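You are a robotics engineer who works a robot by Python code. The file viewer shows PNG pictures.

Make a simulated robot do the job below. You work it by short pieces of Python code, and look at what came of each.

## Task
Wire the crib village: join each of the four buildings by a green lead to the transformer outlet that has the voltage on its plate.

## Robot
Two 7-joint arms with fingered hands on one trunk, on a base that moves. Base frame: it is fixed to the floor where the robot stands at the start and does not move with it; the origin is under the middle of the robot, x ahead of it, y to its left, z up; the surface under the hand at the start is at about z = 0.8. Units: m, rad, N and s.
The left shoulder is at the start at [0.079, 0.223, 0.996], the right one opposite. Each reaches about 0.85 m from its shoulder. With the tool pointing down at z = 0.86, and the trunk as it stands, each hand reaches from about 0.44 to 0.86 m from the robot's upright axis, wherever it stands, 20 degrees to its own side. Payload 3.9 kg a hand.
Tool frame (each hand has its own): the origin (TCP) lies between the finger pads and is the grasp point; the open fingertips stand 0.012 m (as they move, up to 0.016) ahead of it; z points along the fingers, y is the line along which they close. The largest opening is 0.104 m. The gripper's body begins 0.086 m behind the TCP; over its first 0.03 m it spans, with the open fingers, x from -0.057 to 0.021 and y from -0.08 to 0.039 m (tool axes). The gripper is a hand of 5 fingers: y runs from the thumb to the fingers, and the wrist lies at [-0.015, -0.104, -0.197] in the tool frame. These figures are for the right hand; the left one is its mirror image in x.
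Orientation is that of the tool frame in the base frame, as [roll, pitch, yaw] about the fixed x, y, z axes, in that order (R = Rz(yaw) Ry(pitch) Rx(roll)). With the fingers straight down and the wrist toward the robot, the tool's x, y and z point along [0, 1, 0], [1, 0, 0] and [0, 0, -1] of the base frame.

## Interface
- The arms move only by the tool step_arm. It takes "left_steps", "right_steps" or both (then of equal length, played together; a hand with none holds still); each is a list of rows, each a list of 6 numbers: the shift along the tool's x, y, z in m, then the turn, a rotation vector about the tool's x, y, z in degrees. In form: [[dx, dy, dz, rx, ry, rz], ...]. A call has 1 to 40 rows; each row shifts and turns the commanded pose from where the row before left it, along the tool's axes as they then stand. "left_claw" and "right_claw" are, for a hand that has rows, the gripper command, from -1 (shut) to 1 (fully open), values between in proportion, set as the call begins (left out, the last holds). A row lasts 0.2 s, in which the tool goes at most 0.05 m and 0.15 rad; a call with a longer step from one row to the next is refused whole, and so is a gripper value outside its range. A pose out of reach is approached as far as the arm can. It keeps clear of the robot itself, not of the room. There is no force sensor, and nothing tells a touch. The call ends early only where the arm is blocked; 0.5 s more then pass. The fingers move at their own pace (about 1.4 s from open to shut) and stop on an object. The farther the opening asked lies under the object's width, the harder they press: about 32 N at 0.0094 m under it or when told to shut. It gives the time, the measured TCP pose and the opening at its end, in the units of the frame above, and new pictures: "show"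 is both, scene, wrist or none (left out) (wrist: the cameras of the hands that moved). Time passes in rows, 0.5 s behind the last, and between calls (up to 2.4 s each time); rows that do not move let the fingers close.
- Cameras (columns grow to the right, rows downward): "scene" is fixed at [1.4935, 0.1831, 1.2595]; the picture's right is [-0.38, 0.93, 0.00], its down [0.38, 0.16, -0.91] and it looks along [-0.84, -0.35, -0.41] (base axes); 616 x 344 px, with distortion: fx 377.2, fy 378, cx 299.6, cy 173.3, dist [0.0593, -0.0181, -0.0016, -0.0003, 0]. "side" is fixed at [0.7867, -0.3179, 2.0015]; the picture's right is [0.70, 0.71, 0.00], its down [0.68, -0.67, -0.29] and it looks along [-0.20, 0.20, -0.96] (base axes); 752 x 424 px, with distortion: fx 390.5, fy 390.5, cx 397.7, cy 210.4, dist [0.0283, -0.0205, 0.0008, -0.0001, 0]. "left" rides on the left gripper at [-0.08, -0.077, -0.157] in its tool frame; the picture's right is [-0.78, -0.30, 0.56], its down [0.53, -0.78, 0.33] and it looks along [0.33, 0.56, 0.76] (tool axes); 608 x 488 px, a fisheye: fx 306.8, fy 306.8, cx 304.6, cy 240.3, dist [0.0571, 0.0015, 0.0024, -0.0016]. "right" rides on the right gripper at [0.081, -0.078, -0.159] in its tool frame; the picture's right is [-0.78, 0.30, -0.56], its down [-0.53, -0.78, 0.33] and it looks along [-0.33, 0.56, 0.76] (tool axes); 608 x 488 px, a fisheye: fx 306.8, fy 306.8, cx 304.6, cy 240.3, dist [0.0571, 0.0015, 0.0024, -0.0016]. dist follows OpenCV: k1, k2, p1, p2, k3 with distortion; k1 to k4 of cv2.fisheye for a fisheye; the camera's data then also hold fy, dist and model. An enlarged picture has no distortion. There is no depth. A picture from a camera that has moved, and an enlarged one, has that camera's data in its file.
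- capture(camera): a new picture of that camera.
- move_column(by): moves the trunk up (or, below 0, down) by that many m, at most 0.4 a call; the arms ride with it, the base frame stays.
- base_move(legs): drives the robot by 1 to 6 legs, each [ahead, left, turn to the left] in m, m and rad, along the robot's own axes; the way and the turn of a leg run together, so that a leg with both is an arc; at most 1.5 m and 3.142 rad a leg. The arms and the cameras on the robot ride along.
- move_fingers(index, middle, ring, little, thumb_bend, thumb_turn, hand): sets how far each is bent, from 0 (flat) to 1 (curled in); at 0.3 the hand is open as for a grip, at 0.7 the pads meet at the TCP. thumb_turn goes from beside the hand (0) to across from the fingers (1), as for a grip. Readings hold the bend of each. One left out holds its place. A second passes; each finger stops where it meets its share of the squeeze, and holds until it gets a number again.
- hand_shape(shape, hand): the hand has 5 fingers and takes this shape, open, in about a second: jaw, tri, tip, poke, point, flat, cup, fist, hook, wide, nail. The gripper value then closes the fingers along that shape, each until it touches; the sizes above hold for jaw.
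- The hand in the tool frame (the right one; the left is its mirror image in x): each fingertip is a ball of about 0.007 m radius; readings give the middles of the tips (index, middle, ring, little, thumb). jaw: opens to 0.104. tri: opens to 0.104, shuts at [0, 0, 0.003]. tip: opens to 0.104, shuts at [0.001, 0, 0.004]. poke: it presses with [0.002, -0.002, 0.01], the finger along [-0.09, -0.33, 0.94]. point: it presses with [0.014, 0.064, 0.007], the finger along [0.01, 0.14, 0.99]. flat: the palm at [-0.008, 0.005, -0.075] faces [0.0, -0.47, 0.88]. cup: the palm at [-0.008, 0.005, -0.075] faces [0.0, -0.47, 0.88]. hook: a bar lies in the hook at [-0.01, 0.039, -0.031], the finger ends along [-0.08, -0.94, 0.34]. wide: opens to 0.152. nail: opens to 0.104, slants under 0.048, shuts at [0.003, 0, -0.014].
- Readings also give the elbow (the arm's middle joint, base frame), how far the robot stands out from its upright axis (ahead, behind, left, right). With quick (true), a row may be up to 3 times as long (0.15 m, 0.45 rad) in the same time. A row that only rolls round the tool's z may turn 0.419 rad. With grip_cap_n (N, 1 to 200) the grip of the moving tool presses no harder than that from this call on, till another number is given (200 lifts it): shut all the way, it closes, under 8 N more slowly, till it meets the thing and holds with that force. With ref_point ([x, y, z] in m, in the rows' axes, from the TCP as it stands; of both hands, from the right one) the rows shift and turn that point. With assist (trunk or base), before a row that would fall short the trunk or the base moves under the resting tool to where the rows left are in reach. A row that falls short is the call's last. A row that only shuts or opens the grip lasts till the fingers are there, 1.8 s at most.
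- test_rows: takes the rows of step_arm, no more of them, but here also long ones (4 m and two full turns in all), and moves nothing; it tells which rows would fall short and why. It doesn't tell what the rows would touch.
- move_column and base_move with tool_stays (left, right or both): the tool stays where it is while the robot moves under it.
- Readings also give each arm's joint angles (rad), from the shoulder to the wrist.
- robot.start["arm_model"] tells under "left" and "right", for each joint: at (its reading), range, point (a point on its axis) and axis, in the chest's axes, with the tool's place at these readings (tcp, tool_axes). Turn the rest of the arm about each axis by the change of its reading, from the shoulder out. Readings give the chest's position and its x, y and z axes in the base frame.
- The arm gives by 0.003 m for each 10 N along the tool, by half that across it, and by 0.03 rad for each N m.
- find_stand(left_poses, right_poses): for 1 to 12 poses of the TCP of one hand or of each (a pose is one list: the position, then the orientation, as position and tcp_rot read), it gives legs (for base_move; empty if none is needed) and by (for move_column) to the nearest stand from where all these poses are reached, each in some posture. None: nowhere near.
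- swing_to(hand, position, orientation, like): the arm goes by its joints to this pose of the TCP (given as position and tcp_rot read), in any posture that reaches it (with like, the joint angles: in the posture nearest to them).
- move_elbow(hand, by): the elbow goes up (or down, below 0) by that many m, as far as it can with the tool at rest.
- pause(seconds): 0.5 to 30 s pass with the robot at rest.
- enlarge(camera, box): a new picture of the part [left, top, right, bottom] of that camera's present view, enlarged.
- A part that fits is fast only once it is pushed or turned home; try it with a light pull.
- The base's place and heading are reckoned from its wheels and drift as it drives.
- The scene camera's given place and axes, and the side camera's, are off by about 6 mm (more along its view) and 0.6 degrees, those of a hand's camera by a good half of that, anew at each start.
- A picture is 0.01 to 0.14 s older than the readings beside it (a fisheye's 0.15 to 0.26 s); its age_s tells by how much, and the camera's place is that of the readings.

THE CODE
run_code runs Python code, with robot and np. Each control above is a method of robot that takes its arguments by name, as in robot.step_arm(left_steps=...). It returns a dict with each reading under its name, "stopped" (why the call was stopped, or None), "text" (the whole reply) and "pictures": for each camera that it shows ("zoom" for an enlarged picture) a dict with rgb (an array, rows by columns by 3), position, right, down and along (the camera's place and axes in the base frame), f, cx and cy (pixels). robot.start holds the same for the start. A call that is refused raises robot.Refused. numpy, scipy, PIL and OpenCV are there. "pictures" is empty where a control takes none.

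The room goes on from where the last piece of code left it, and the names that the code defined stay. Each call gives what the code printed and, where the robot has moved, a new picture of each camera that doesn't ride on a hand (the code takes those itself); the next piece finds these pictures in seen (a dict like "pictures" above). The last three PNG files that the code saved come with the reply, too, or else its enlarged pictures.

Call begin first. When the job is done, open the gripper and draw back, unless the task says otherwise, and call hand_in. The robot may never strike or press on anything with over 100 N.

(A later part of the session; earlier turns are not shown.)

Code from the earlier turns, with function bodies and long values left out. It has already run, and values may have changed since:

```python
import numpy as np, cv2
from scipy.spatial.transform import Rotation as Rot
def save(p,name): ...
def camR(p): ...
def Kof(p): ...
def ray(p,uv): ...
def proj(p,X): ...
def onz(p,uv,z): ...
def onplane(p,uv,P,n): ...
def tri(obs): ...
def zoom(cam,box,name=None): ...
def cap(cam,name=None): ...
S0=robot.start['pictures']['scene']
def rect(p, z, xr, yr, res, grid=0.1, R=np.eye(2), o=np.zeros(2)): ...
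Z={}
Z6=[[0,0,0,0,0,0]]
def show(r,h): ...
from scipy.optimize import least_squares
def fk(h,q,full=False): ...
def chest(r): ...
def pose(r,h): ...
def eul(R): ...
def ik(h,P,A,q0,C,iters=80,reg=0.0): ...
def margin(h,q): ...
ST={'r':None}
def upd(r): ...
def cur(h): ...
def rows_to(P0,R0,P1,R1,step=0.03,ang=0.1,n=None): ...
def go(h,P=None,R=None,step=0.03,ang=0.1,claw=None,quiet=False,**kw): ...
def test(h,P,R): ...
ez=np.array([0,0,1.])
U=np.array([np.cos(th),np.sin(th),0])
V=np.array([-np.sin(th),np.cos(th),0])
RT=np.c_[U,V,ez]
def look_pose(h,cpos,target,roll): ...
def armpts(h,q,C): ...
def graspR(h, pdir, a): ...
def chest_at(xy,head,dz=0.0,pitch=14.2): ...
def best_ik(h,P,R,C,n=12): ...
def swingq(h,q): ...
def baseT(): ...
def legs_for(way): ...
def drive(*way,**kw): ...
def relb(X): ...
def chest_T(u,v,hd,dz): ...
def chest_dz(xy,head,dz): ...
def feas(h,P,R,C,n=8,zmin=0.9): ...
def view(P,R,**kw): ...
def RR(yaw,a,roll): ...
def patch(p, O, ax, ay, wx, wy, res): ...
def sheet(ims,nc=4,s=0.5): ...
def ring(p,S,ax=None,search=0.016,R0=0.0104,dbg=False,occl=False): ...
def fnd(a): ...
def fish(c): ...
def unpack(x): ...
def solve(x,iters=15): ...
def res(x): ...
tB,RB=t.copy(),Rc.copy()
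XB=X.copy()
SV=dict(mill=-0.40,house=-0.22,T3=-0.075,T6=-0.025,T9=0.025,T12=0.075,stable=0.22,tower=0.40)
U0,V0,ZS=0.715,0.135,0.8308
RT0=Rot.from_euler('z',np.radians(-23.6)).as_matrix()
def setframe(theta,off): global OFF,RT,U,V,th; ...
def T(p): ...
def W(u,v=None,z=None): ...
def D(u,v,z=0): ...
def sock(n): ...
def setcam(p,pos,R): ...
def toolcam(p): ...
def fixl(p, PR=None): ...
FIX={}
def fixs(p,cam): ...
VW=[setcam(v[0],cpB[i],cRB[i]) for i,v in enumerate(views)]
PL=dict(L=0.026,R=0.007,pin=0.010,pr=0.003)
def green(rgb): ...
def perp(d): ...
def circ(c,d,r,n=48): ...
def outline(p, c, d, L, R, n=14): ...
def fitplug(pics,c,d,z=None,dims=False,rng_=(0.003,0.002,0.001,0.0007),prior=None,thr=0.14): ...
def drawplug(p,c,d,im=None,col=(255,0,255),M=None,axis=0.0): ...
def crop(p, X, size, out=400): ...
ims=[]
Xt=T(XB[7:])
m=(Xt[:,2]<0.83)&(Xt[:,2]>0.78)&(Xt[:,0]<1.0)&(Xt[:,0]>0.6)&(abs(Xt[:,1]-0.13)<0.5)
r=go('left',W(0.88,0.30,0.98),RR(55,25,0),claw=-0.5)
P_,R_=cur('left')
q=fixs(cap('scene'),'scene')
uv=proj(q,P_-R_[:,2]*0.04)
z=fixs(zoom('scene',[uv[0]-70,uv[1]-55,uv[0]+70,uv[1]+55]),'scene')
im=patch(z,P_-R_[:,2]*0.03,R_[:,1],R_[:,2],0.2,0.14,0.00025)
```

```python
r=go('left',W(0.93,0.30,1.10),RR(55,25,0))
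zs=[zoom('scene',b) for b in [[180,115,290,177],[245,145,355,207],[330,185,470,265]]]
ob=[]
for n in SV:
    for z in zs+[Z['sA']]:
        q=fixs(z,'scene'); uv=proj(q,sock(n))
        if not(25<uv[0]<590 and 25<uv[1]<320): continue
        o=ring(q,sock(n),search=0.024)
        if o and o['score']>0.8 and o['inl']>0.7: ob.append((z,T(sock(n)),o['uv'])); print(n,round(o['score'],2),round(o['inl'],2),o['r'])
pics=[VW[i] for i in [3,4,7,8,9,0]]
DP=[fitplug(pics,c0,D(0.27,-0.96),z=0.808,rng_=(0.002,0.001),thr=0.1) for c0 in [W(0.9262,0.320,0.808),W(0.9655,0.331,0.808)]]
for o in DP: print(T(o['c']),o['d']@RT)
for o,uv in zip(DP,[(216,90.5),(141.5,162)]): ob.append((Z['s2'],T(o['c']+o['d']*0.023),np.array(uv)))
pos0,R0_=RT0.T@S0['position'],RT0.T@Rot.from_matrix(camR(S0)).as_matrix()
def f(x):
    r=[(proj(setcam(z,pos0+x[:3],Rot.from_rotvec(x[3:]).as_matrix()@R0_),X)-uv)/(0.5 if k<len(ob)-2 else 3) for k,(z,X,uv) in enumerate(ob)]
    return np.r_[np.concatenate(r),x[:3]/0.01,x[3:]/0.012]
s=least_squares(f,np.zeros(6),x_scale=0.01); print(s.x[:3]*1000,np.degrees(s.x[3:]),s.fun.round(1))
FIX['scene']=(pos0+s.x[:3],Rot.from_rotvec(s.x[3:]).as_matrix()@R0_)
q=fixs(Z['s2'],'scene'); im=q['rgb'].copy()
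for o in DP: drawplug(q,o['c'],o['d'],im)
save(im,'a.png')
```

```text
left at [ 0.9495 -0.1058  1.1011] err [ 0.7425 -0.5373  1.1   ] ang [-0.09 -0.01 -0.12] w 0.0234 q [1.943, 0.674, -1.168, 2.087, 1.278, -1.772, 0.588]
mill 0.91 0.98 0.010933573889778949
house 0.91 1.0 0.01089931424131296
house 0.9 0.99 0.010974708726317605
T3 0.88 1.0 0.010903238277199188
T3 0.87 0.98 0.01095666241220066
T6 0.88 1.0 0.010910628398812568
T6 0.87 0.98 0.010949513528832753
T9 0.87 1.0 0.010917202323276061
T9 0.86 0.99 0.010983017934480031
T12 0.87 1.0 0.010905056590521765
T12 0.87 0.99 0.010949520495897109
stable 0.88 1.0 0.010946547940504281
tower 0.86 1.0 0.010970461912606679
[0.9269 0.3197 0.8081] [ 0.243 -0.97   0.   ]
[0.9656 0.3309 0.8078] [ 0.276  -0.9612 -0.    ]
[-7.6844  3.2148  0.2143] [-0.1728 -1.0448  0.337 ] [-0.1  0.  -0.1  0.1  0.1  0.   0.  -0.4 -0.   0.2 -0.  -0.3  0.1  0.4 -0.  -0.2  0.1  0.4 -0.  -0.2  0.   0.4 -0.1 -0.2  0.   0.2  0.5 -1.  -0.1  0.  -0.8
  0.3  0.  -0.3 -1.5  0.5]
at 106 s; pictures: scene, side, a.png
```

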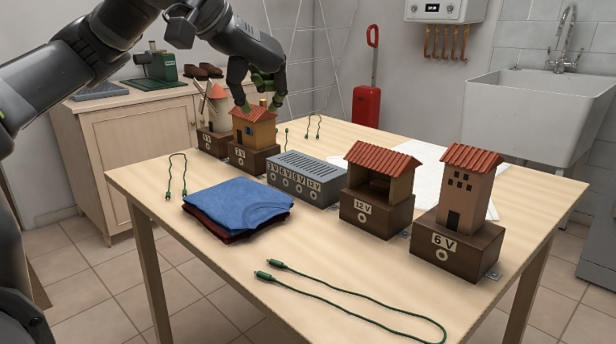

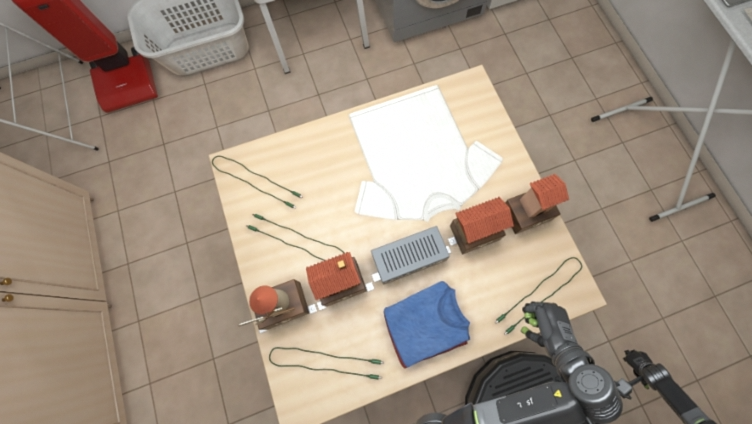

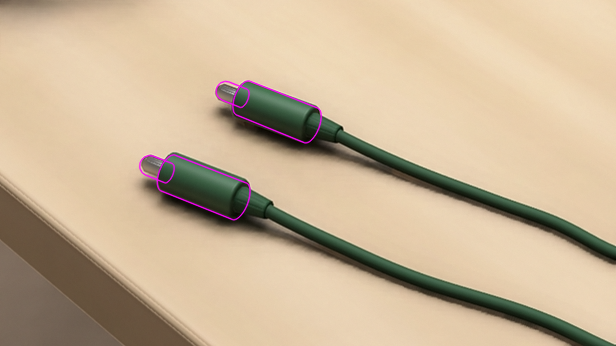

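```python
PL['R']=0.0059; PL['pr']=0.0028
ZT=0.802
PINCH=np.array([0,0,0.0037])
def grasp_pose(c,d,a=40,dz=0.0025,back=0.001):
    d=np.array([d[0],d[1],0]); d/=np.linalg.norm(d)
    R=graspR('left',d,a); G=np.r_[c[:2],ZT+PL['R']+dz]-d*back
    return G-R@PINCH,R
c,d=DP[0]['c'],DP[1]['d']
Pg,Rg=grasp_pose(c,d)
P0,R0=cur('left')
rows=rows_to(P0,R0,Pg+0.1*ez,Rg,0.05,0.15)+rows_to(Pg+0.1*ez,Rg,Pg,Rg,0.02)
print(robot.test_rows(left_steps=rows)['text'])
C=chest(ST['r'])
for dz in [0.1,0.04,0]:
    q=feas('left',Pg+dz*ez,Rg,C,16); print(dz,q,None if q is None else (margin('left',q).min(),T(armpts('left',q,C))))
print('camera',T(Pg+Rg@tB))
print(ST['r']['trunk travel left (down, up)'])
```

```text
every row is in reach
left fingertips at the last pose, as now bent (base frame): [[0.933, -0.082, 0.81], [0.96, -0.059, 0.855], [0.962, -0.066, 0.871], [0.963, -0.07, 0.884], [0.974, -0.086, 0.811]]
0.1 [ 2.2882 -0.0588 -2.3115  1.7577 -1.5259  1.5602 -1.5157] (np.float64(0.2540875106786471), array([[1.3371, 0.1981, 1.0936],
       [1.0626, 0.2405, 1.2685],
       [0.9946, 0.4626, 1.0739],
       [0.926 , 0.3229, 0.9132]]))
0.04 [ 1.8839  0.1018 -2.0518  1.7278  1.2417 -1.8813  1.6537] (np.float64(0.12584551160290514), array([[1.337 , 0.1981, 1.0936],
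       [1.0138, 0.1926, 1.1503],
       [0.9946, 0.4625, 1.014 ],
       [0.926 , 0.323 , 0.8532]]))
0 [ 1.9766 -0.0466 -2.3078  1.6877  1.3859 -1.6251  1.7523] (np.float64(0.2578384679526562), array([[1.3371, 0.1981, 1.0936],
       [1.0218, 0.238 , 1.1757],
       [0.9946, 0.4625, 0.974 ],
       [0.926 , 0.3229, 0.8132]]))
camera [0.9599 0.5106 0.8816]
[-0.212, 0.179]
at 106 s; pictures: scene, side
```

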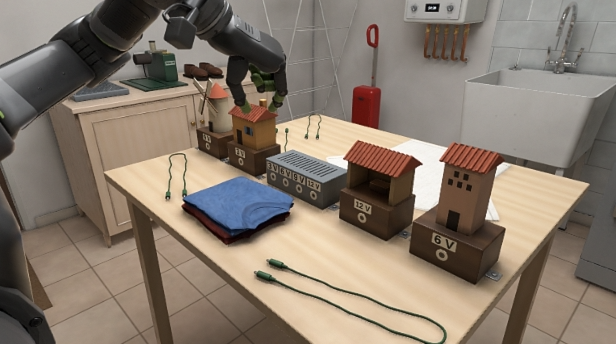

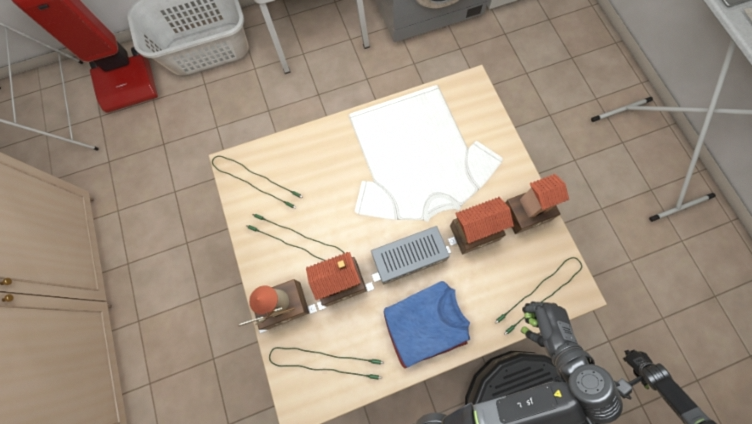

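```python
src14=r'''
def rel(dP,rv=None,step=0.02,claw=None,n=None,pivot=None,hold=0,**kw):
    P0,R0=cur('left'); dP=np.array(dP,float)
    Rr=np.eye(3) if rv is None else Rot.from_rotvec(rv).as_matrix()
    if pivot is not None: dP=dP+(pivot+Rr@(P0-pivot))-P0
    rows=rows_to(P0,R0,P0+dP,Rr@R0,step,0.08,n)+Z6*hold
    a=dict(left_steps=rows)
    if claw is not None: a['left_claw']=claw
    return upd(robot.step_arm(**a,**kw))
HB=[255,230,375,350]
def hv(box=None): return fixl(zoom('left',HB if box is None else box))
def sv(X,w=104):
    q=fixs(S0,'scene'); uv=proj(q,X); h=w*344/616
    l=np.clip(uv[0]-w/2,0,616-w); t=np.clip(uv[1]-h/2,0,344-h)
    return fixs(zoom('scene',[l,t,l+w,t+h]),'scene')
def drawtips(p,im,tool=None,col=(0,160,255)):
    Pt,Rt=tool if tool is not None else p['tool']
    for f_ in np.array(ST['r']['left_fingertips'])[[0,4]]:
        X=Pt+Rt@f_; dist=(X-p['position'])@p['along']
        cv2.circle(im,tuple(np.round(proj(p,X)).astype(int)),int(0.007*p['f']/dist),col,1,cv2.LINE_AA)
    return im
def pair(a,b,name='a.png'):
    h=max(a.shape[0],b.shape[0]); im=np.zeros((h,a.shape[1]+b.shape[1],3),np.uint8); im[:a.shape[0],:a.shape[1]]=a; im[:b.shape[0],a.shape[1]:]=b; save(im,name)
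'''
open('util.py','a').write(src14); exec(src14)
r=go('left',Pg+0.1*ez,Rg,claw=-0.58)
r=go('left',Pg+0.03*ez,Rg,step=0.015)
h=hv([270,220,420,370]); s_=sv(c+0.015*ez)
o=fitplug([h],c,d,prior=lambda cc,dd:np.r_[(cc-c)/0.001,(dd-d)/0.02],thr=0.1)
print('apparent shift mm',(o['c']-c)@RT*1000,o['d']@RT,o['n'],o['med'])
print('tool',T(h['tool'][0]),'target',T(Pg))
pair(drawtips(h,drawplug(h,o['c'],o['d'],M=o['M'][0])),drawtips(s_,drawplug(s_,c,d),h['tool']))
```

```text
left at [ 0.9543 -0.0822  0.9132] err [ 0.6705  0.2776 -0.0344] ang [0.19 0.1  0.06] w 0.0205 q [2.058, 0.112, -2.04, 1.77, 1.379, -1.869, 1.613]
left at [ 0.9526 -0.0826  0.8426] err [-1.0295 -0.1224 -0.6344] ang [-0.05 -0.02  0.18] w 0.0205 q [1.948, 0.063, -2.136, 1.737, 1.307, -1.796, 1.696]
apparent shift mm [ 0.5185  0.216  -0.5376] [ 0.2826 -0.9592 -0.006 ] [16] 0.887051268639814
tool [0.9249 0.3224 0.8425] target [0.926  0.323  0.8132]
at 110 s; pictures: scene, side, a.png
```

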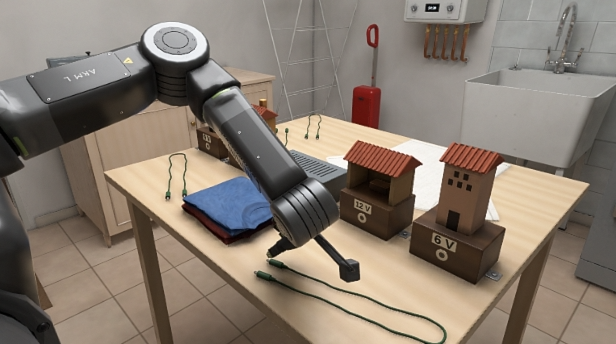

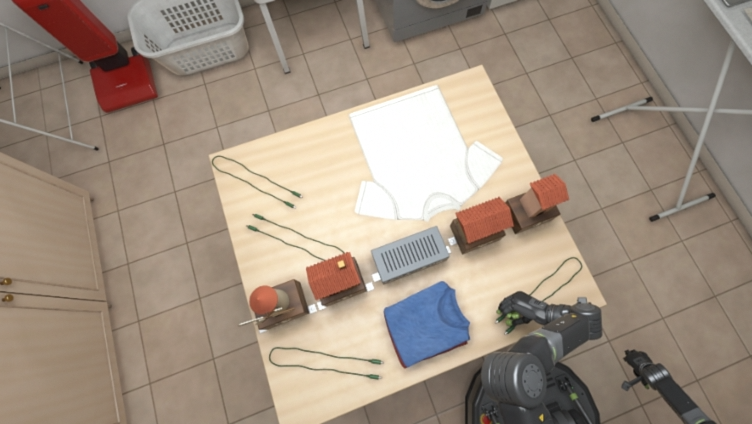

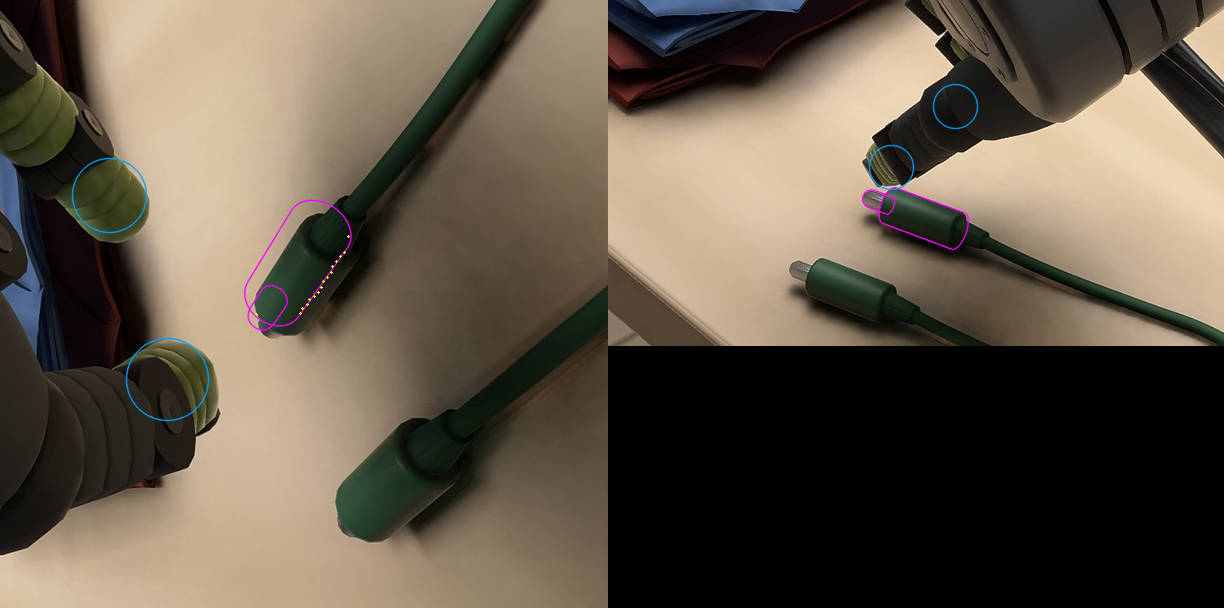

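```python
pf=cap('left'); pz=zoom('left',[270,220,420,370])
print(pf['position'],pz['position'],pf['along'],pz['along'])
gx,gy=np.meshgrid(np.arange(608),np.arange(608))
uv=proj(pf,pz['position']+ray(pz,np.c_[gx.ravel(),gy.ravel()])).reshape(608,608,2).astype(np.float32)
rs=cv2.remap(pf['rgb'],uv[...,0],uv[...,1],cv2.INTER_CUBIC)
a=cv2.cvtColor(rs,cv2.COLOR_RGB2GRAY).astype(np.float32); b=cv2.GaussianBlur(cv2.cvtColor(pz['rgb'],cv2.COLOR_RGB2GRAY).astype(np.float32),(0,0),2)
Wm=np.eye(2,3,dtype=np.float32); cc,Wm=cv2.findTransformECC(a,b,Wm,cv2.MOTION_AFFINE); print(cc,Wm, Wm@[304,304,1]-304)
q=fixl(pz); im=q['rgb'].copy()
for o in DP: drawplug(q,o['c'],o['d'],im)
pair(im,rs)
print(T(q['position']))
```

```text
[1.0459 0.0717 0.9104] [1.0459 0.0717 0.9104] [-0.6294 -0.6844 -0.3681] [-0.6294 -0.6844 -0.3681]
0.9927162814524608 [[ 0.9993 -0.0015  2.744 ]
 [-0.005   1.0006  3.2838]] [2.0929 1.9471]
[0.9586 0.5101 0.9108]
at 110 s; pictures: a.png
```

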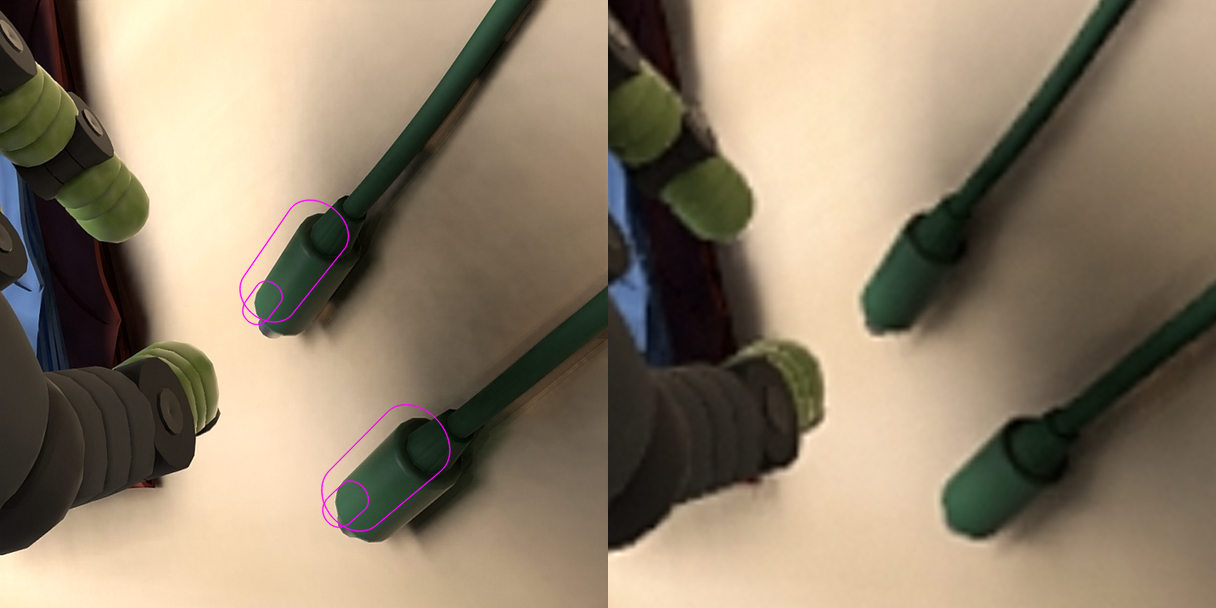

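```python
src15=r'''
def hv(box=None):
    p=zoom('left',HB if box is None else box); s=p['f']/306.8
    p['cx']+=0.53*s; p['cy']+=0.53*s
    return fixl(p)
def coarse(p,c,d,rng=0.007):
    g=np.clip((green(p['rgb'])-0.02)/0.16,0,1).astype(np.float32)
    L,R=PL['L'],PL['R']
    hull=cv2.convexHull(proj(p,np.r_[circ(c+d*L/2,d,R),circ(c-d*L/2,d,R)]).astype(np.float32))[:,0]
    uv=proj(p,c); sc=np.linalg.norm(proj(p,c+np.array(p['right'])*0.001)-uv)/0.001
    bw=max(2,int(0.002*sc)); lo=np.floor(hull.min(0)-bw-2).astype(int); hi=np.ceil(hull.max(0)+bw+2).astype(int)
    m=np.zeros((hi[1]-lo[1],hi[0]-lo[0]),np.uint8); cv2.fillPoly(m,[np.round((hull-lo)*8).astype(np.int32)],1,8,3)
    k=cv2.getStructuringElement(cv2.MORPH_ELLIPSE,(2*bw+1,2*bw+1)); out=cv2.dilate(m,k)-m
    t=m/m.sum()-1.0*out/out.sum(); w=int(rng*sc); pad=w+max(m.shape)
    gp=cv2.copyMakeBorder(g,pad,pad,pad,pad,cv2.BORDER_CONSTANT)
    sub=gp[lo[1]-w+pad:hi[1]+w+pad,lo[0]-w+pad:hi[0]+w+pad]
    _,s,_,loc=cv2.minMaxLoc(cv2.matchTemplate(sub,t.astype(np.float32),cv2.TM_CCORR))
    return np.array(p['position'])+ray(p,uv+np.array(loc)-w)*np.linalg.norm(c-p['position']),s
def seeplug(h,c,d,sc=0.002,sd=0.03,rng=0.007):
    c1,s=coarse(h,c,d,rng)
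    o=fitplug([h],c1,d,rng_=(0.001,0.0007),prior=lambda cc,dd:np.r_[(cc-c1)/sc,(dd-d)/sd,(dd[2]-d[2])/0.01],thr=0.1); o['score']=s
    return o
'''
open('util.py','a').write(src15); exec(src15)
h=hv([270,220,420,370]); im=h['rgb'].copy(); OO=[]
for o0 in DP:
    o=seeplug(h,o0['c'],o0['d']); OO.append(o)
    print('shift',(o['c']-o0['c'])@RT*1000,o['d']@RT,o['n'],o['med'],o['score']); drawplug(h,o['c'],o['d'],im,M=o['M'][0])
save(drawtips(h,im),'a.png')
```

```text
shift [ 2.5636 -1.0163 -1.993 ] [ 0.2644 -0.9644 -0.0076] [22] 0.1879719701147299 0.6360363960266113
shift [ 2.2353  1.0679 -0.9363] [ 0.2588 -0.9659  0.0047] [23] 0.43668190900197595 0.6812705993652344
at 110 s; pictures: a.png
```

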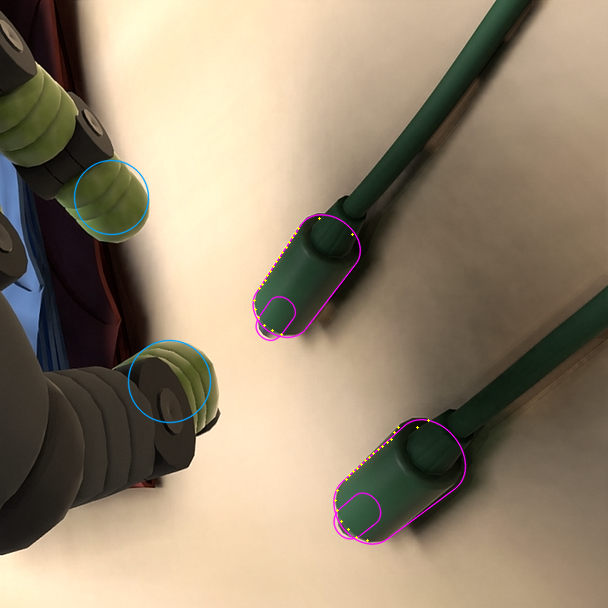

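```python
def in_tool(h,c,d):
    Pt,Rt=h['tool']; return Rt.T@(c-Pt),Rt.T@d
def pinch_off(h,o):
    # pinch centre relative to plug centre: along plug, sideways (tool y), up
    Pt,Rt=h['tool']; e=Pt+Rt@PINCH-o['c']; return np.array([e@o['d'],e@Rt[:,1],e[2]])*1000
cm=c+RT@np.array([0.0024,0,-0.0015])
Pt,Rt=h['tool']; dP=cm-d*0.001+0.005*ez-(Pt+Rt@PINCH); print(dP@RT)
r=rel(dP*[1,1,0]); r=rel(dP*[0,0,1],step=0.008)
h=hv(); s_=sv(c)
print('tool',T(h['tool'][0]),'pinch',T(h['tool'][0]+h['tool'][1]@PINCH),'plug',T(cm))
pair(drawtips(h,drawplug(h,cm,d)),drawtips(s_,drawplug(s_,c,d),h['tool']))
```

```text
[ 0.0035  0.0005 -0.0281]
tool [0.9275 0.3227 0.8156] pinch [0.9282 0.3204 0.8127] plug [0.9293 0.3197 0.8066]
at 113 s; pictures: scene, side, a.png
```

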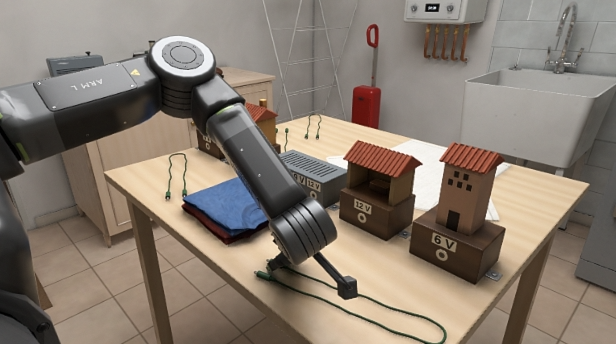

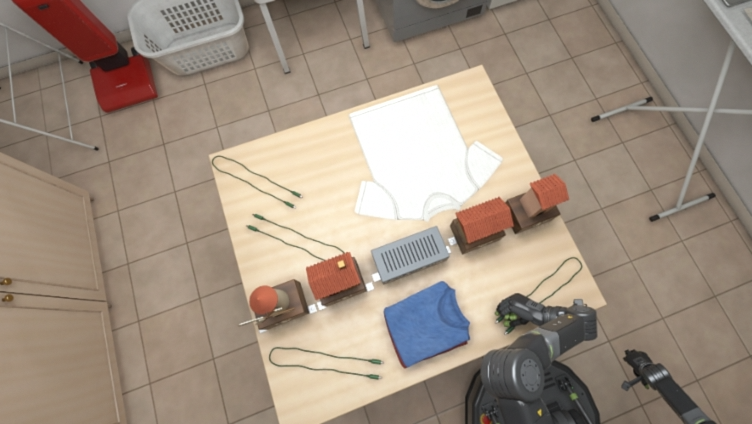

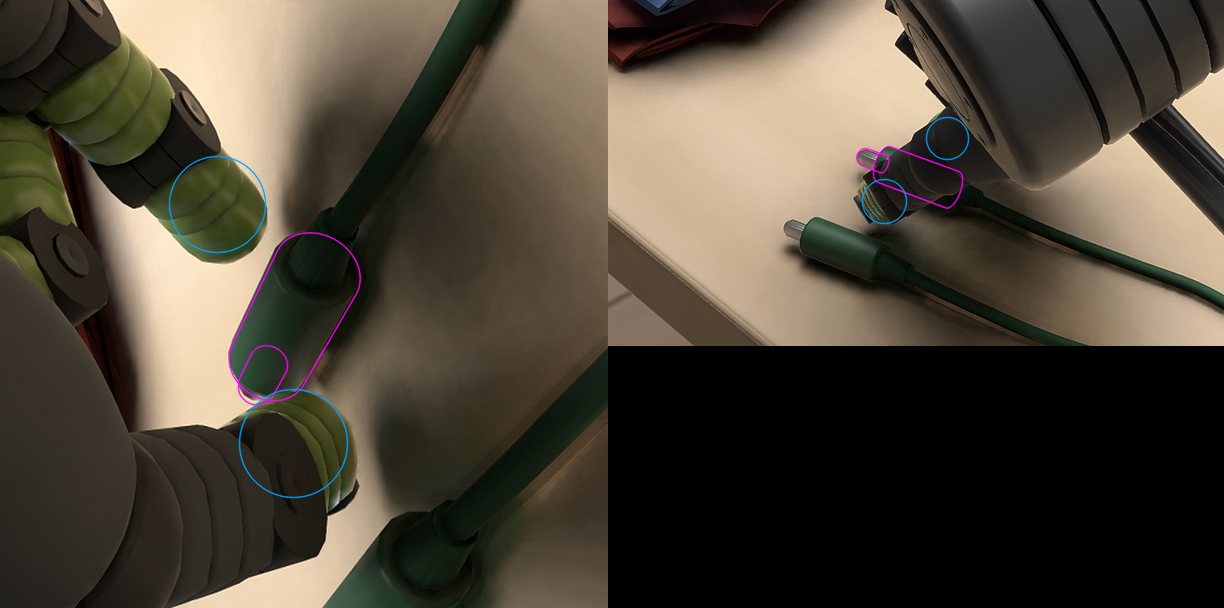

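```python
hs=[h]; ims=[]
ct,dt=in_tool(h,cm,d)
def track(h,ct,dt,**k):
    Pt,Rt=h['tool']; o=seeplug(h,Pt+Rt@ct,Rt@dt,**k); return o
o=track(h,ct,dt); print('now',pinch_off(h,o),o['n'],o['med'])
for dz in [0.0025,0.0015]:
    r=rel(RT@np.array([0.0004,0,-dz]),hold=1)
    h=hv(); ct=ct+h['tool'][1].T@ez*dz
    o=track(h,ct,dt); print('down',dz,'pinch off',pinch_off(h,o),o['n'],o['med'],'z',h['tool'][0][2],np.array(r['left_fingertips'])[[0,4]].tolist())
    ims.append(drawtips(h,drawplug(h,o['c'],o['d'],M=o['M'][0])))
pair(*ims)
```

```text
now [-2.1867  0.2803  6.2434] [20] 0.18678642628716483
down 0.0025 pinch off [-0.497   0.0577  5.3079] [21] 0.20607106475832904 z 0.8129763347477819 [[-0.0005, 0.0182, 0.0041], [-0.0004, -0.0191, 0.0028]]
down 0.0015 pinch off [-0.6552 -0.6656  3.6352] [20] 0.2361797706281049 z 0.8119242973073812 [[-0.0005, 0.0182, 0.0041], [-0.0004, -0.0191, 0.0028]]
at 114 s; pictures: scene, side, a.png
```

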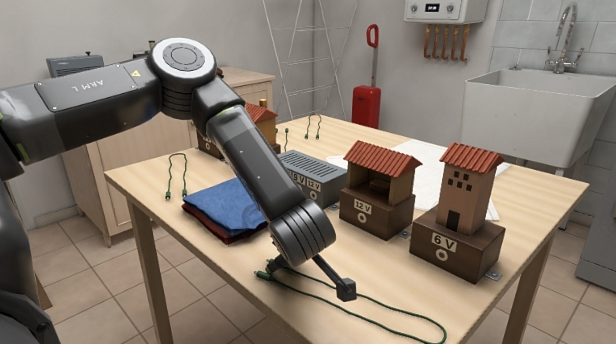

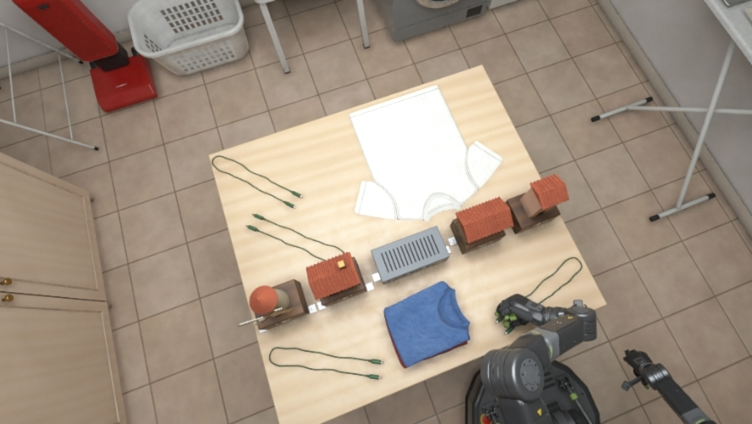

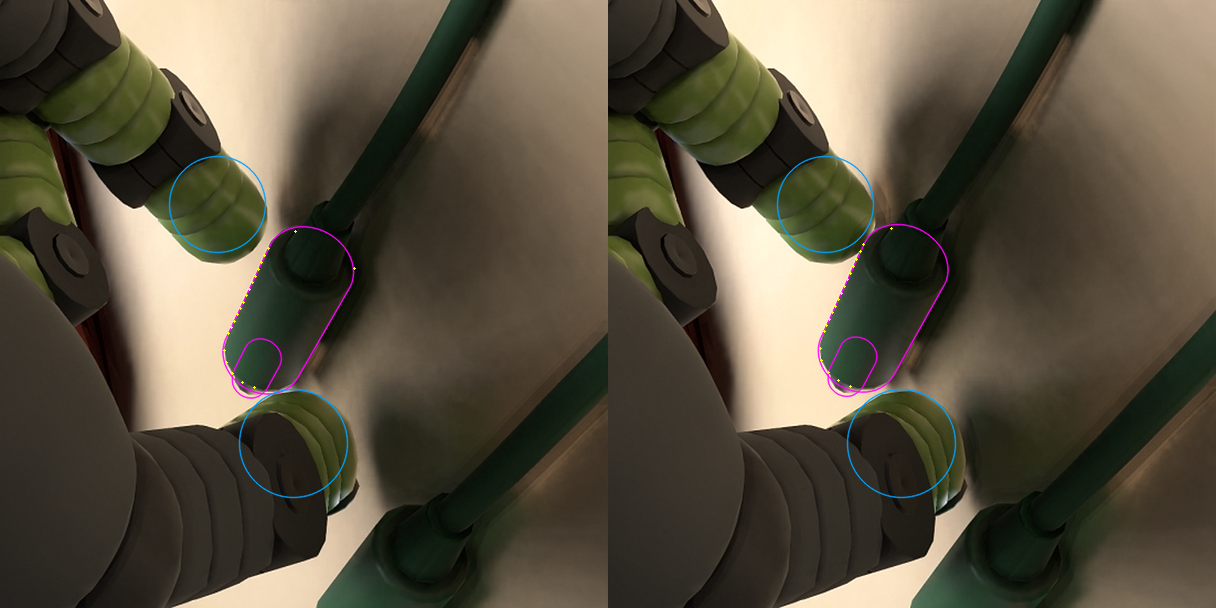

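```python
r=rel([0,0,-0.0013],hold=1)
h0=hv(); o=track(h0,*in_tool(h,o['c'],o['d'])); print('pinch off',pinch_off(h0,o))
r=upd(robot.step_arm(left_steps=Z6,left_claw=-1,grip_cap_n=8)); show(r,'left')
r=upd(robot.pause(seconds=0.6)); show(r,'left')
h=hv()
pair(drawtips(h0,drawplug(h0,o['c'],o['d'])),drawtips(h,h['rgb'].copy()))
print(r['text'])
```

```text
pinch off [-2.04   -1.4896  3.2352]
left tip w 0.0057 bend [0.62, 0.93, 0.95, 0.96, 0.67, 1.0]
[[ 0.0004  0.0144  0.0061]
 [ 0.0087 -0.0037 -0.0468]
 [ 0.0252 -0.0075 -0.0557]
 [ 0.036  -0.0081 -0.0618]
 [ 0.     -0.0118  0.0031]]
left tip w 0.0021 bend [0.64, 0.94, 0.96, 0.98, 0.68, 1.0]
[[-0.0014  0.0094  0.0052]
 [ 0.0098 -0.0033 -0.0487]
 [ 0.0248 -0.0064 -0.0564]
 [ 0.0365 -0.0082 -0.0634]
 [-0.0008 -0.0104  0.0032]]
t: 115.5
left_position: [0.9565, -0.0829, 0.8121]
left_tcp_rot: [3.135, -0.698, -1.667]
left_grip_width: 0.0021
left_shape: tip
left_bend: [0.64, 0.94, 0.96, 0.98, 0.68, 1.0]
left_fingertips: [[-0.0014, 0.0094, 0.0052], [0.0098, -0.0033, -0.0487], [0.0248, -0.0064, -0.0564], [0.0365, -0.0082, -0.0634], [-0.0008, -0.0104, 0.0032]]
left_joint angles: [1.881, 0.044, -2.166, 1.716, 1.264, -1.784, 1.738]
left_elbow: [0.9906, -0.2167, 1.1415]
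right_position: [1.5258, 0.2498, 0.3366]
right_tcp_rot: [-2.522, 0.28, -1.883]
right_grip_width: 0.1039
right_shape: jaw
right_bend: [0.3, 0.3, 0.3, 0.3, 0.3, 0.97]
right_fingertips: [[0.0061, 0.0578, 0.0024], [-0.0109, 0.0584, 0.0037], [-0.0277, 0.0596, 0.0003], [-0.0434, 0.0576, -0.0188], [0.0005, -0.059, 0.0019]]
right_joint angles: [-0.346, 0.314, 0.005, 1.101, 0.0, -0.6, 0.037]
right_elbow: [1.616, 0.1024, 0.8]
trunk travel left (down, up): [-0.212, 0.179]
robot x, y, heading: [1.4118, -0.1654, 2.733]
stands out: [0.51, 0.411, 0.289, 0.471]
chest position: [1.4114, -0.1587, 1.0945]
chest axes: [[-0.9093, 0.3992, -0.1174], [-0.4021, -0.9156, 0.0013], [-0.107, 0.0484, 0.9931]]
at 115 s; pictures: scene, side, a.png
```

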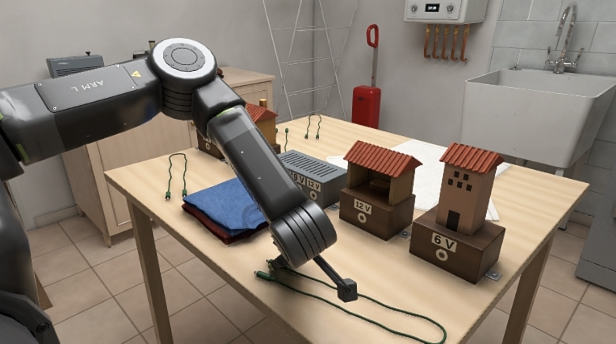

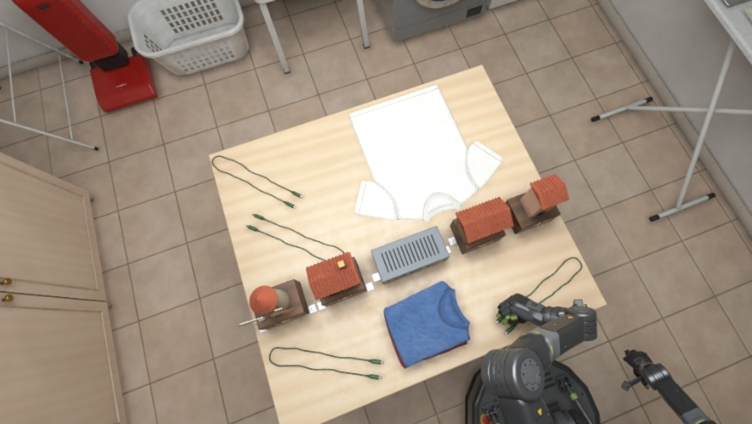

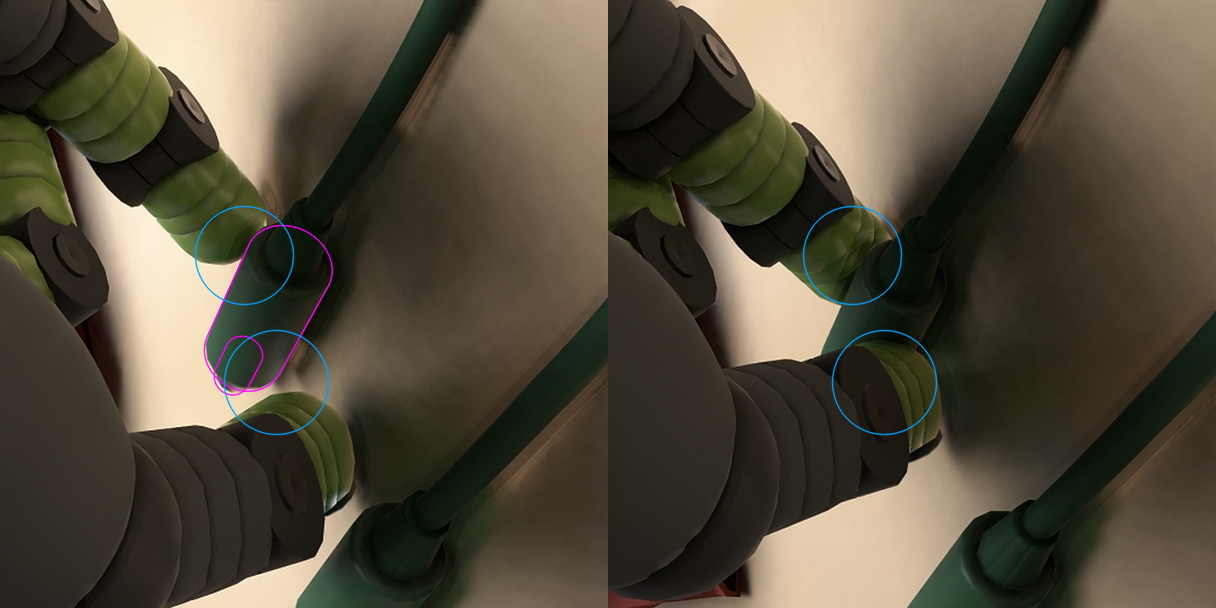

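```python
r=rel([0,0,0.015],step=0.005); show(r,'left')
h=hv(); s_=sv(c+0.015*ez)
t_=zoom('side',[470,285,560,345])
pair(drawtips(h,h['rgb'].copy()),np.vstack([s_['rgb'],cv2.resize(t_['rgb'],(616,345))]))
```

```text
left tip w 0.0019 bend [0.65, 0.99, 1.0, 1.0, 0.68, 1.0]
[[-0.0014  0.0094  0.0052]
 [ 0.0083 -0.0023 -0.0562]
 [ 0.025  -0.0067 -0.0631]
 [ 0.0368 -0.0058 -0.0684]
 [-0.0005 -0.0118  0.0032]]
at 117 s; pictures: scene, side, a.png
```

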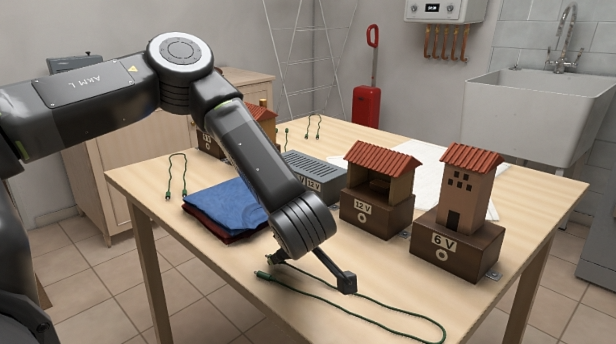

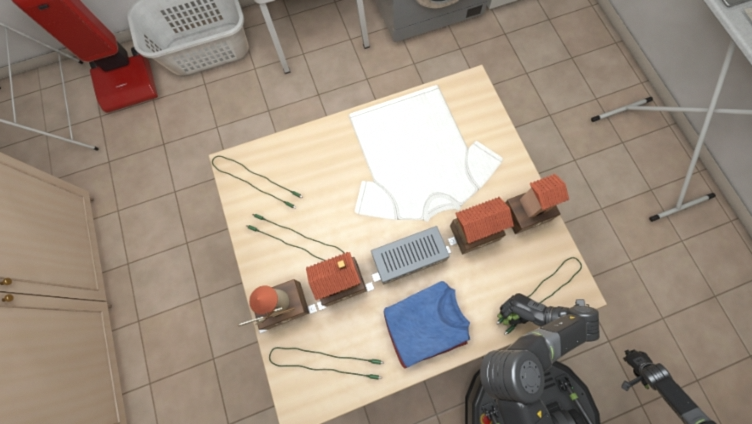

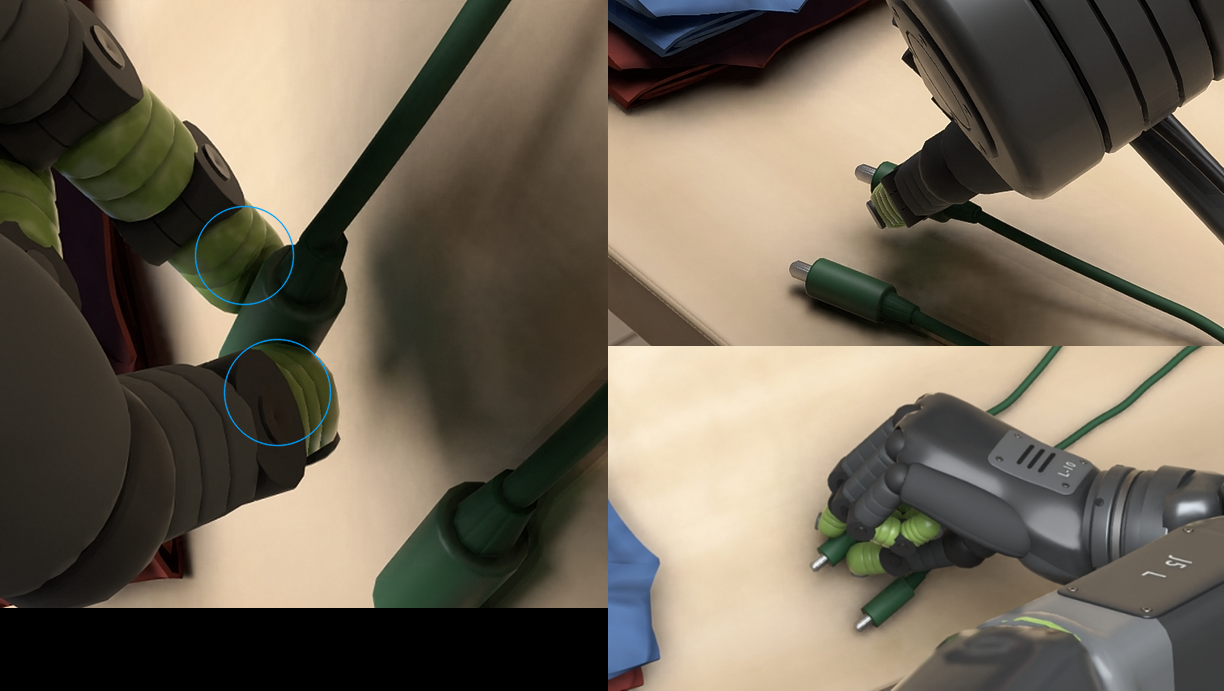

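```python
h0=h; im0=drawtips(h0,h0['rgb'].copy())
r=upd(robot.step_arm(left_steps=Z6*3,left_claw=-1,grip_cap_n=20)); show(r,'left')
r=upd(robot.pause(seconds=0.6)); show(r,'left')
h=hv(); s_=sv(c+0.015*ez)
pair(im0,drawtips(h,h['rgb'].copy())); save(s_,'b.png')
```

```text
left tip w 0.0001 bend [0.64, 1.0, 1.0, 1.0, 0.69, 1.0]
[[-0.0018  0.0102  0.0053]
 [ 0.0091 -0.0027 -0.0576]
 [ 0.0249 -0.0051 -0.0653]
 [ 0.037  -0.0068 -0.0697]
 [-0.0001 -0.0104  0.0035]]
left tip w 0.0004 bend [0.65, 1.0, 1.0, 1.0, 0.69, 1.0]
[[-0.0015  0.0102  0.0051]
 [ 0.0091 -0.0022 -0.058 ]
 [ 0.0251 -0.0035 -0.0649]
 [ 0.037  -0.0068 -0.0697]
 [-0.0001 -0.0104  0.0035]]
at 118 s; pictures: scene, side, a.png, b.png
```

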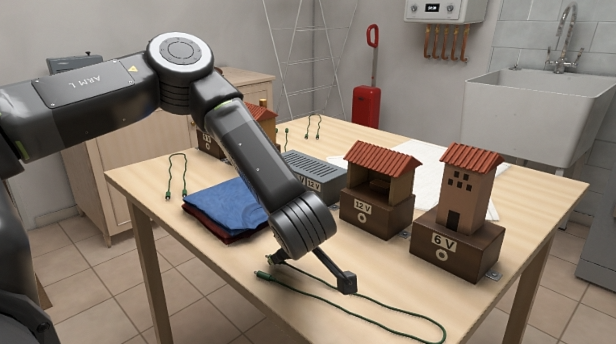

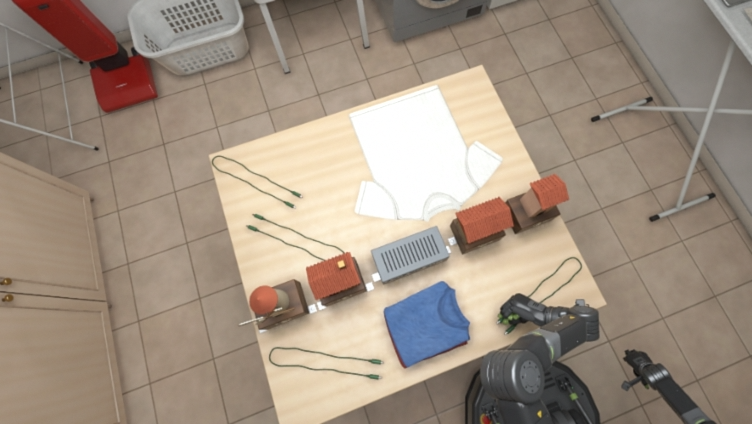

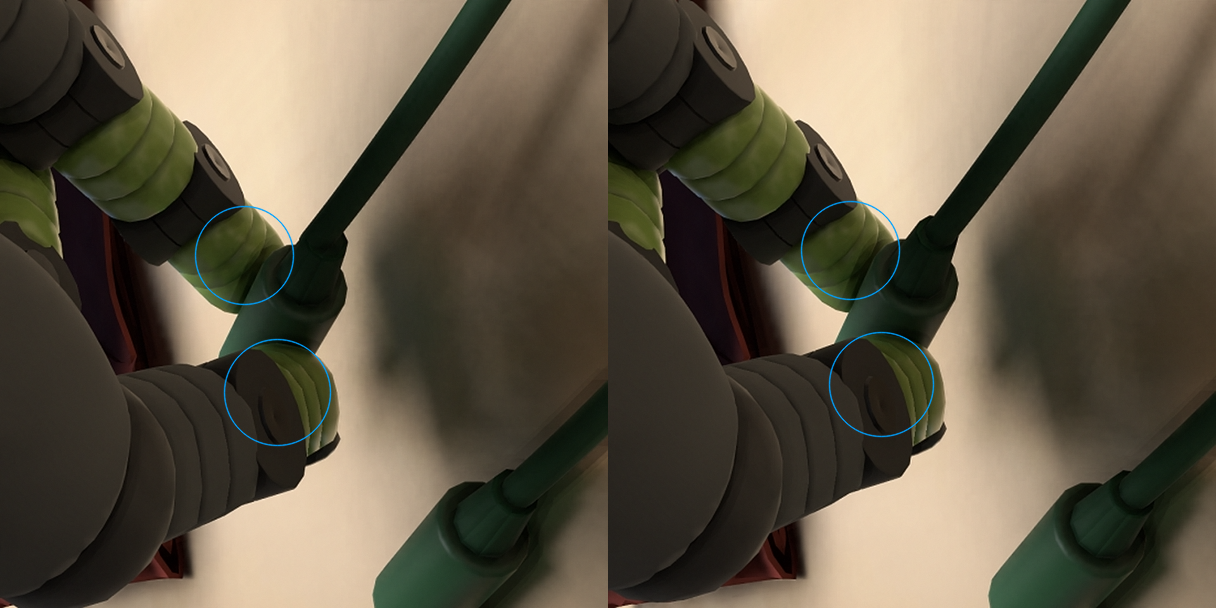

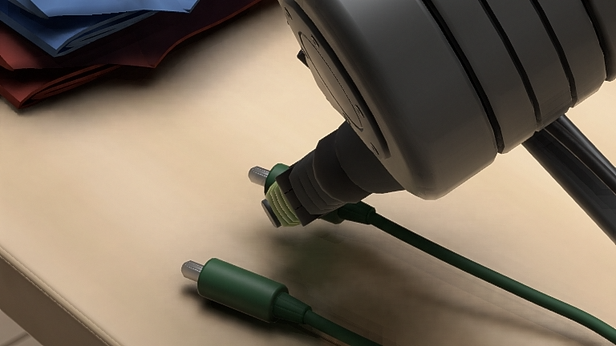

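```python
Ri=graspR('left',-U,40)
r=go('left',W(0.87,0.335,0.865),RR(60,40,0),step=0.015,ang=0.07)
r=go('left',W(0.80,0.355,0.85),Ri,step=0.015,ang=0.07)
r=go('left',W(0.775,0.355,0.838),Ri,step=0.01)
h=hv([235,200,385,350]); s_=sv(W(0.75,0.355,0.835)); t_=zoom('side',[455,215,545,275])
pair(drawtips(h,h['rgb'].copy()),np.vstack([s_['rgb'],cv2.resize(t_['rgb'],(616,345))]))
```

```text
left at [ 0.9076 -0.0506  0.8651] err [ 1.4417 -0.2036  0.1   ] ang [-0.16  0.01 -0.08] w 0.0009 q [2.037, 0.314, -2.154, 2.028, 0.789, -1.396, 1.194]
left at [ 0.8462 -0.0068  0.8526] err [-2.4829 -1.0866  2.6   ] ang [ 0.04 -0.09  0.22] w 0.0007 q [2.073, 0.552, -2.384, 1.772, 0.508, -0.134, 0.476]
left at [0.8271 0.0042 0.8371] err [ 1.6103  0.5817 -0.9   ] ang [-0.07 -0.1  -0.21] w 0.0002 q [2.023, 0.503, -2.389, 1.653, 0.51, -0.068, 0.471]
at 126 s; pictures: scene, side, a.png
```

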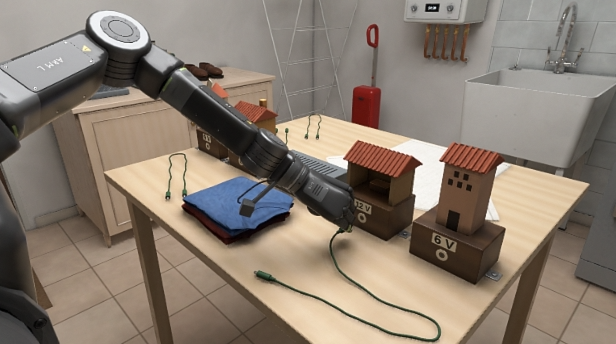

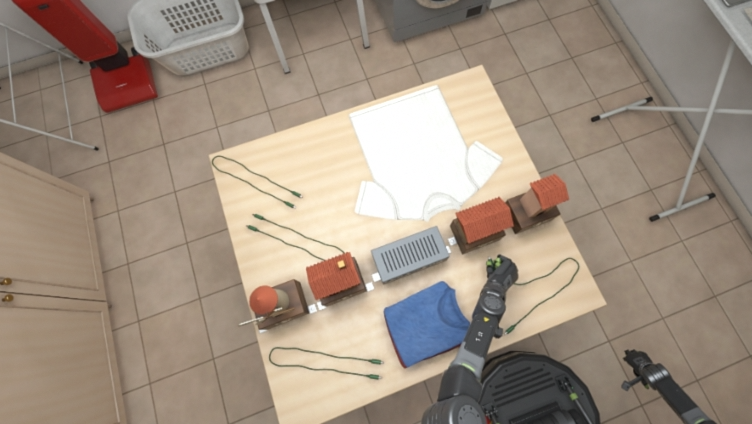

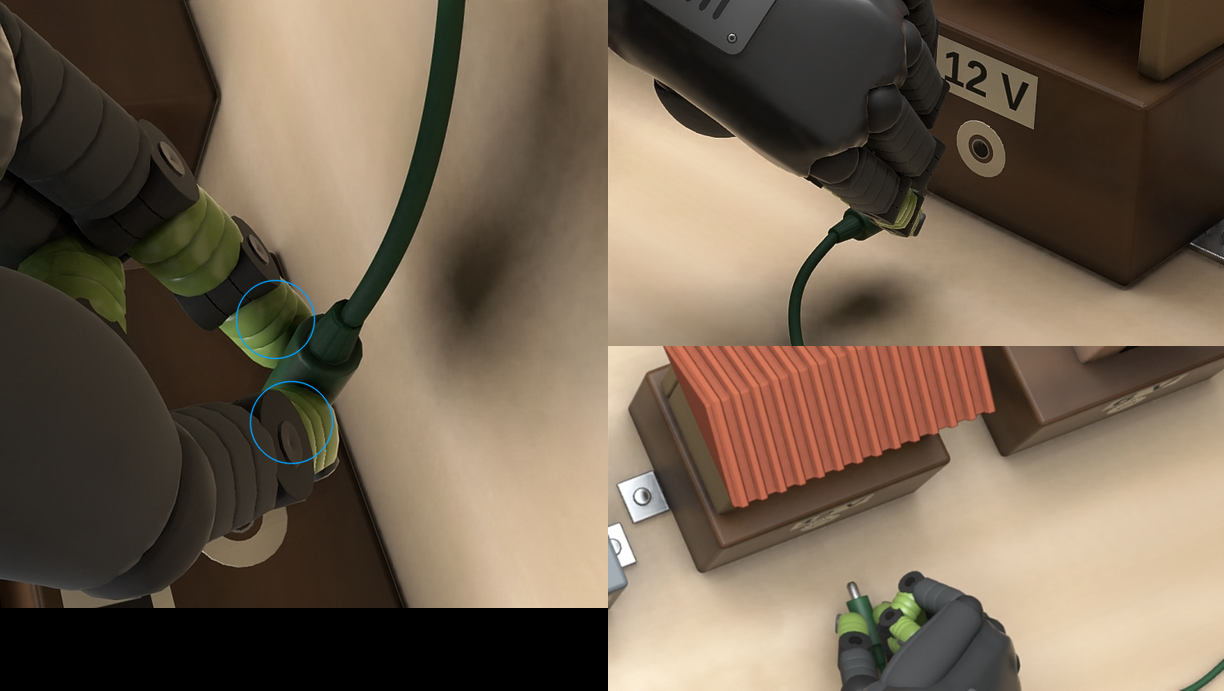

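```python
pf=fixl(cap('left'))
tz=fixs(zoom('side',[420,195,545,270]),'side')
big=cv2.resize(pf['rgb'],None,fx=1.6,fy=1.6,interpolation=cv2.INTER_CUBIC)
save(big,'a.png')
im=tz['rgb'].copy()
def line(p,im,A,B,col=(255,0,255)):
    uv=proj(p,np.linspace(A,B,8)); cv2.polylines(im,[np.round(uv*8).astype(np.int32)],False,col,1,cv2.LINE_AA,3)
def boxe(v0,hw):
    a,b=v0-hw,v0+hw; z0,z1=ZT,ZT+0.07; u1=U0-0.10
    return [((U0,a,z0),(U0,b,z0)),((U0,a,z1),(U0,b,z1)),((U0,a,z1),(u1,a,z1)),((U0,b,z1),(u1,b,z1)),((U0,a,z0),(u1,a,z0)),((U0,a,z0),(U0,a,z1)),((U0,b,z0),(U0,b,z1))]
for v0,hw in [(V0,0.105),(V0+0.22,0.064),(V0+0.4,0.064)]:
    for A,B in boxe(v0,hw): line(tz,im,W(A),W(B))
save(im,'b.png')
save(patch(tz,sock('stable')+0.01*ez,V,-ez,0.15,0.1,0.0002),'c.png')
```

```text
at 126 s; pictures: a.png, b.png, c.png
```

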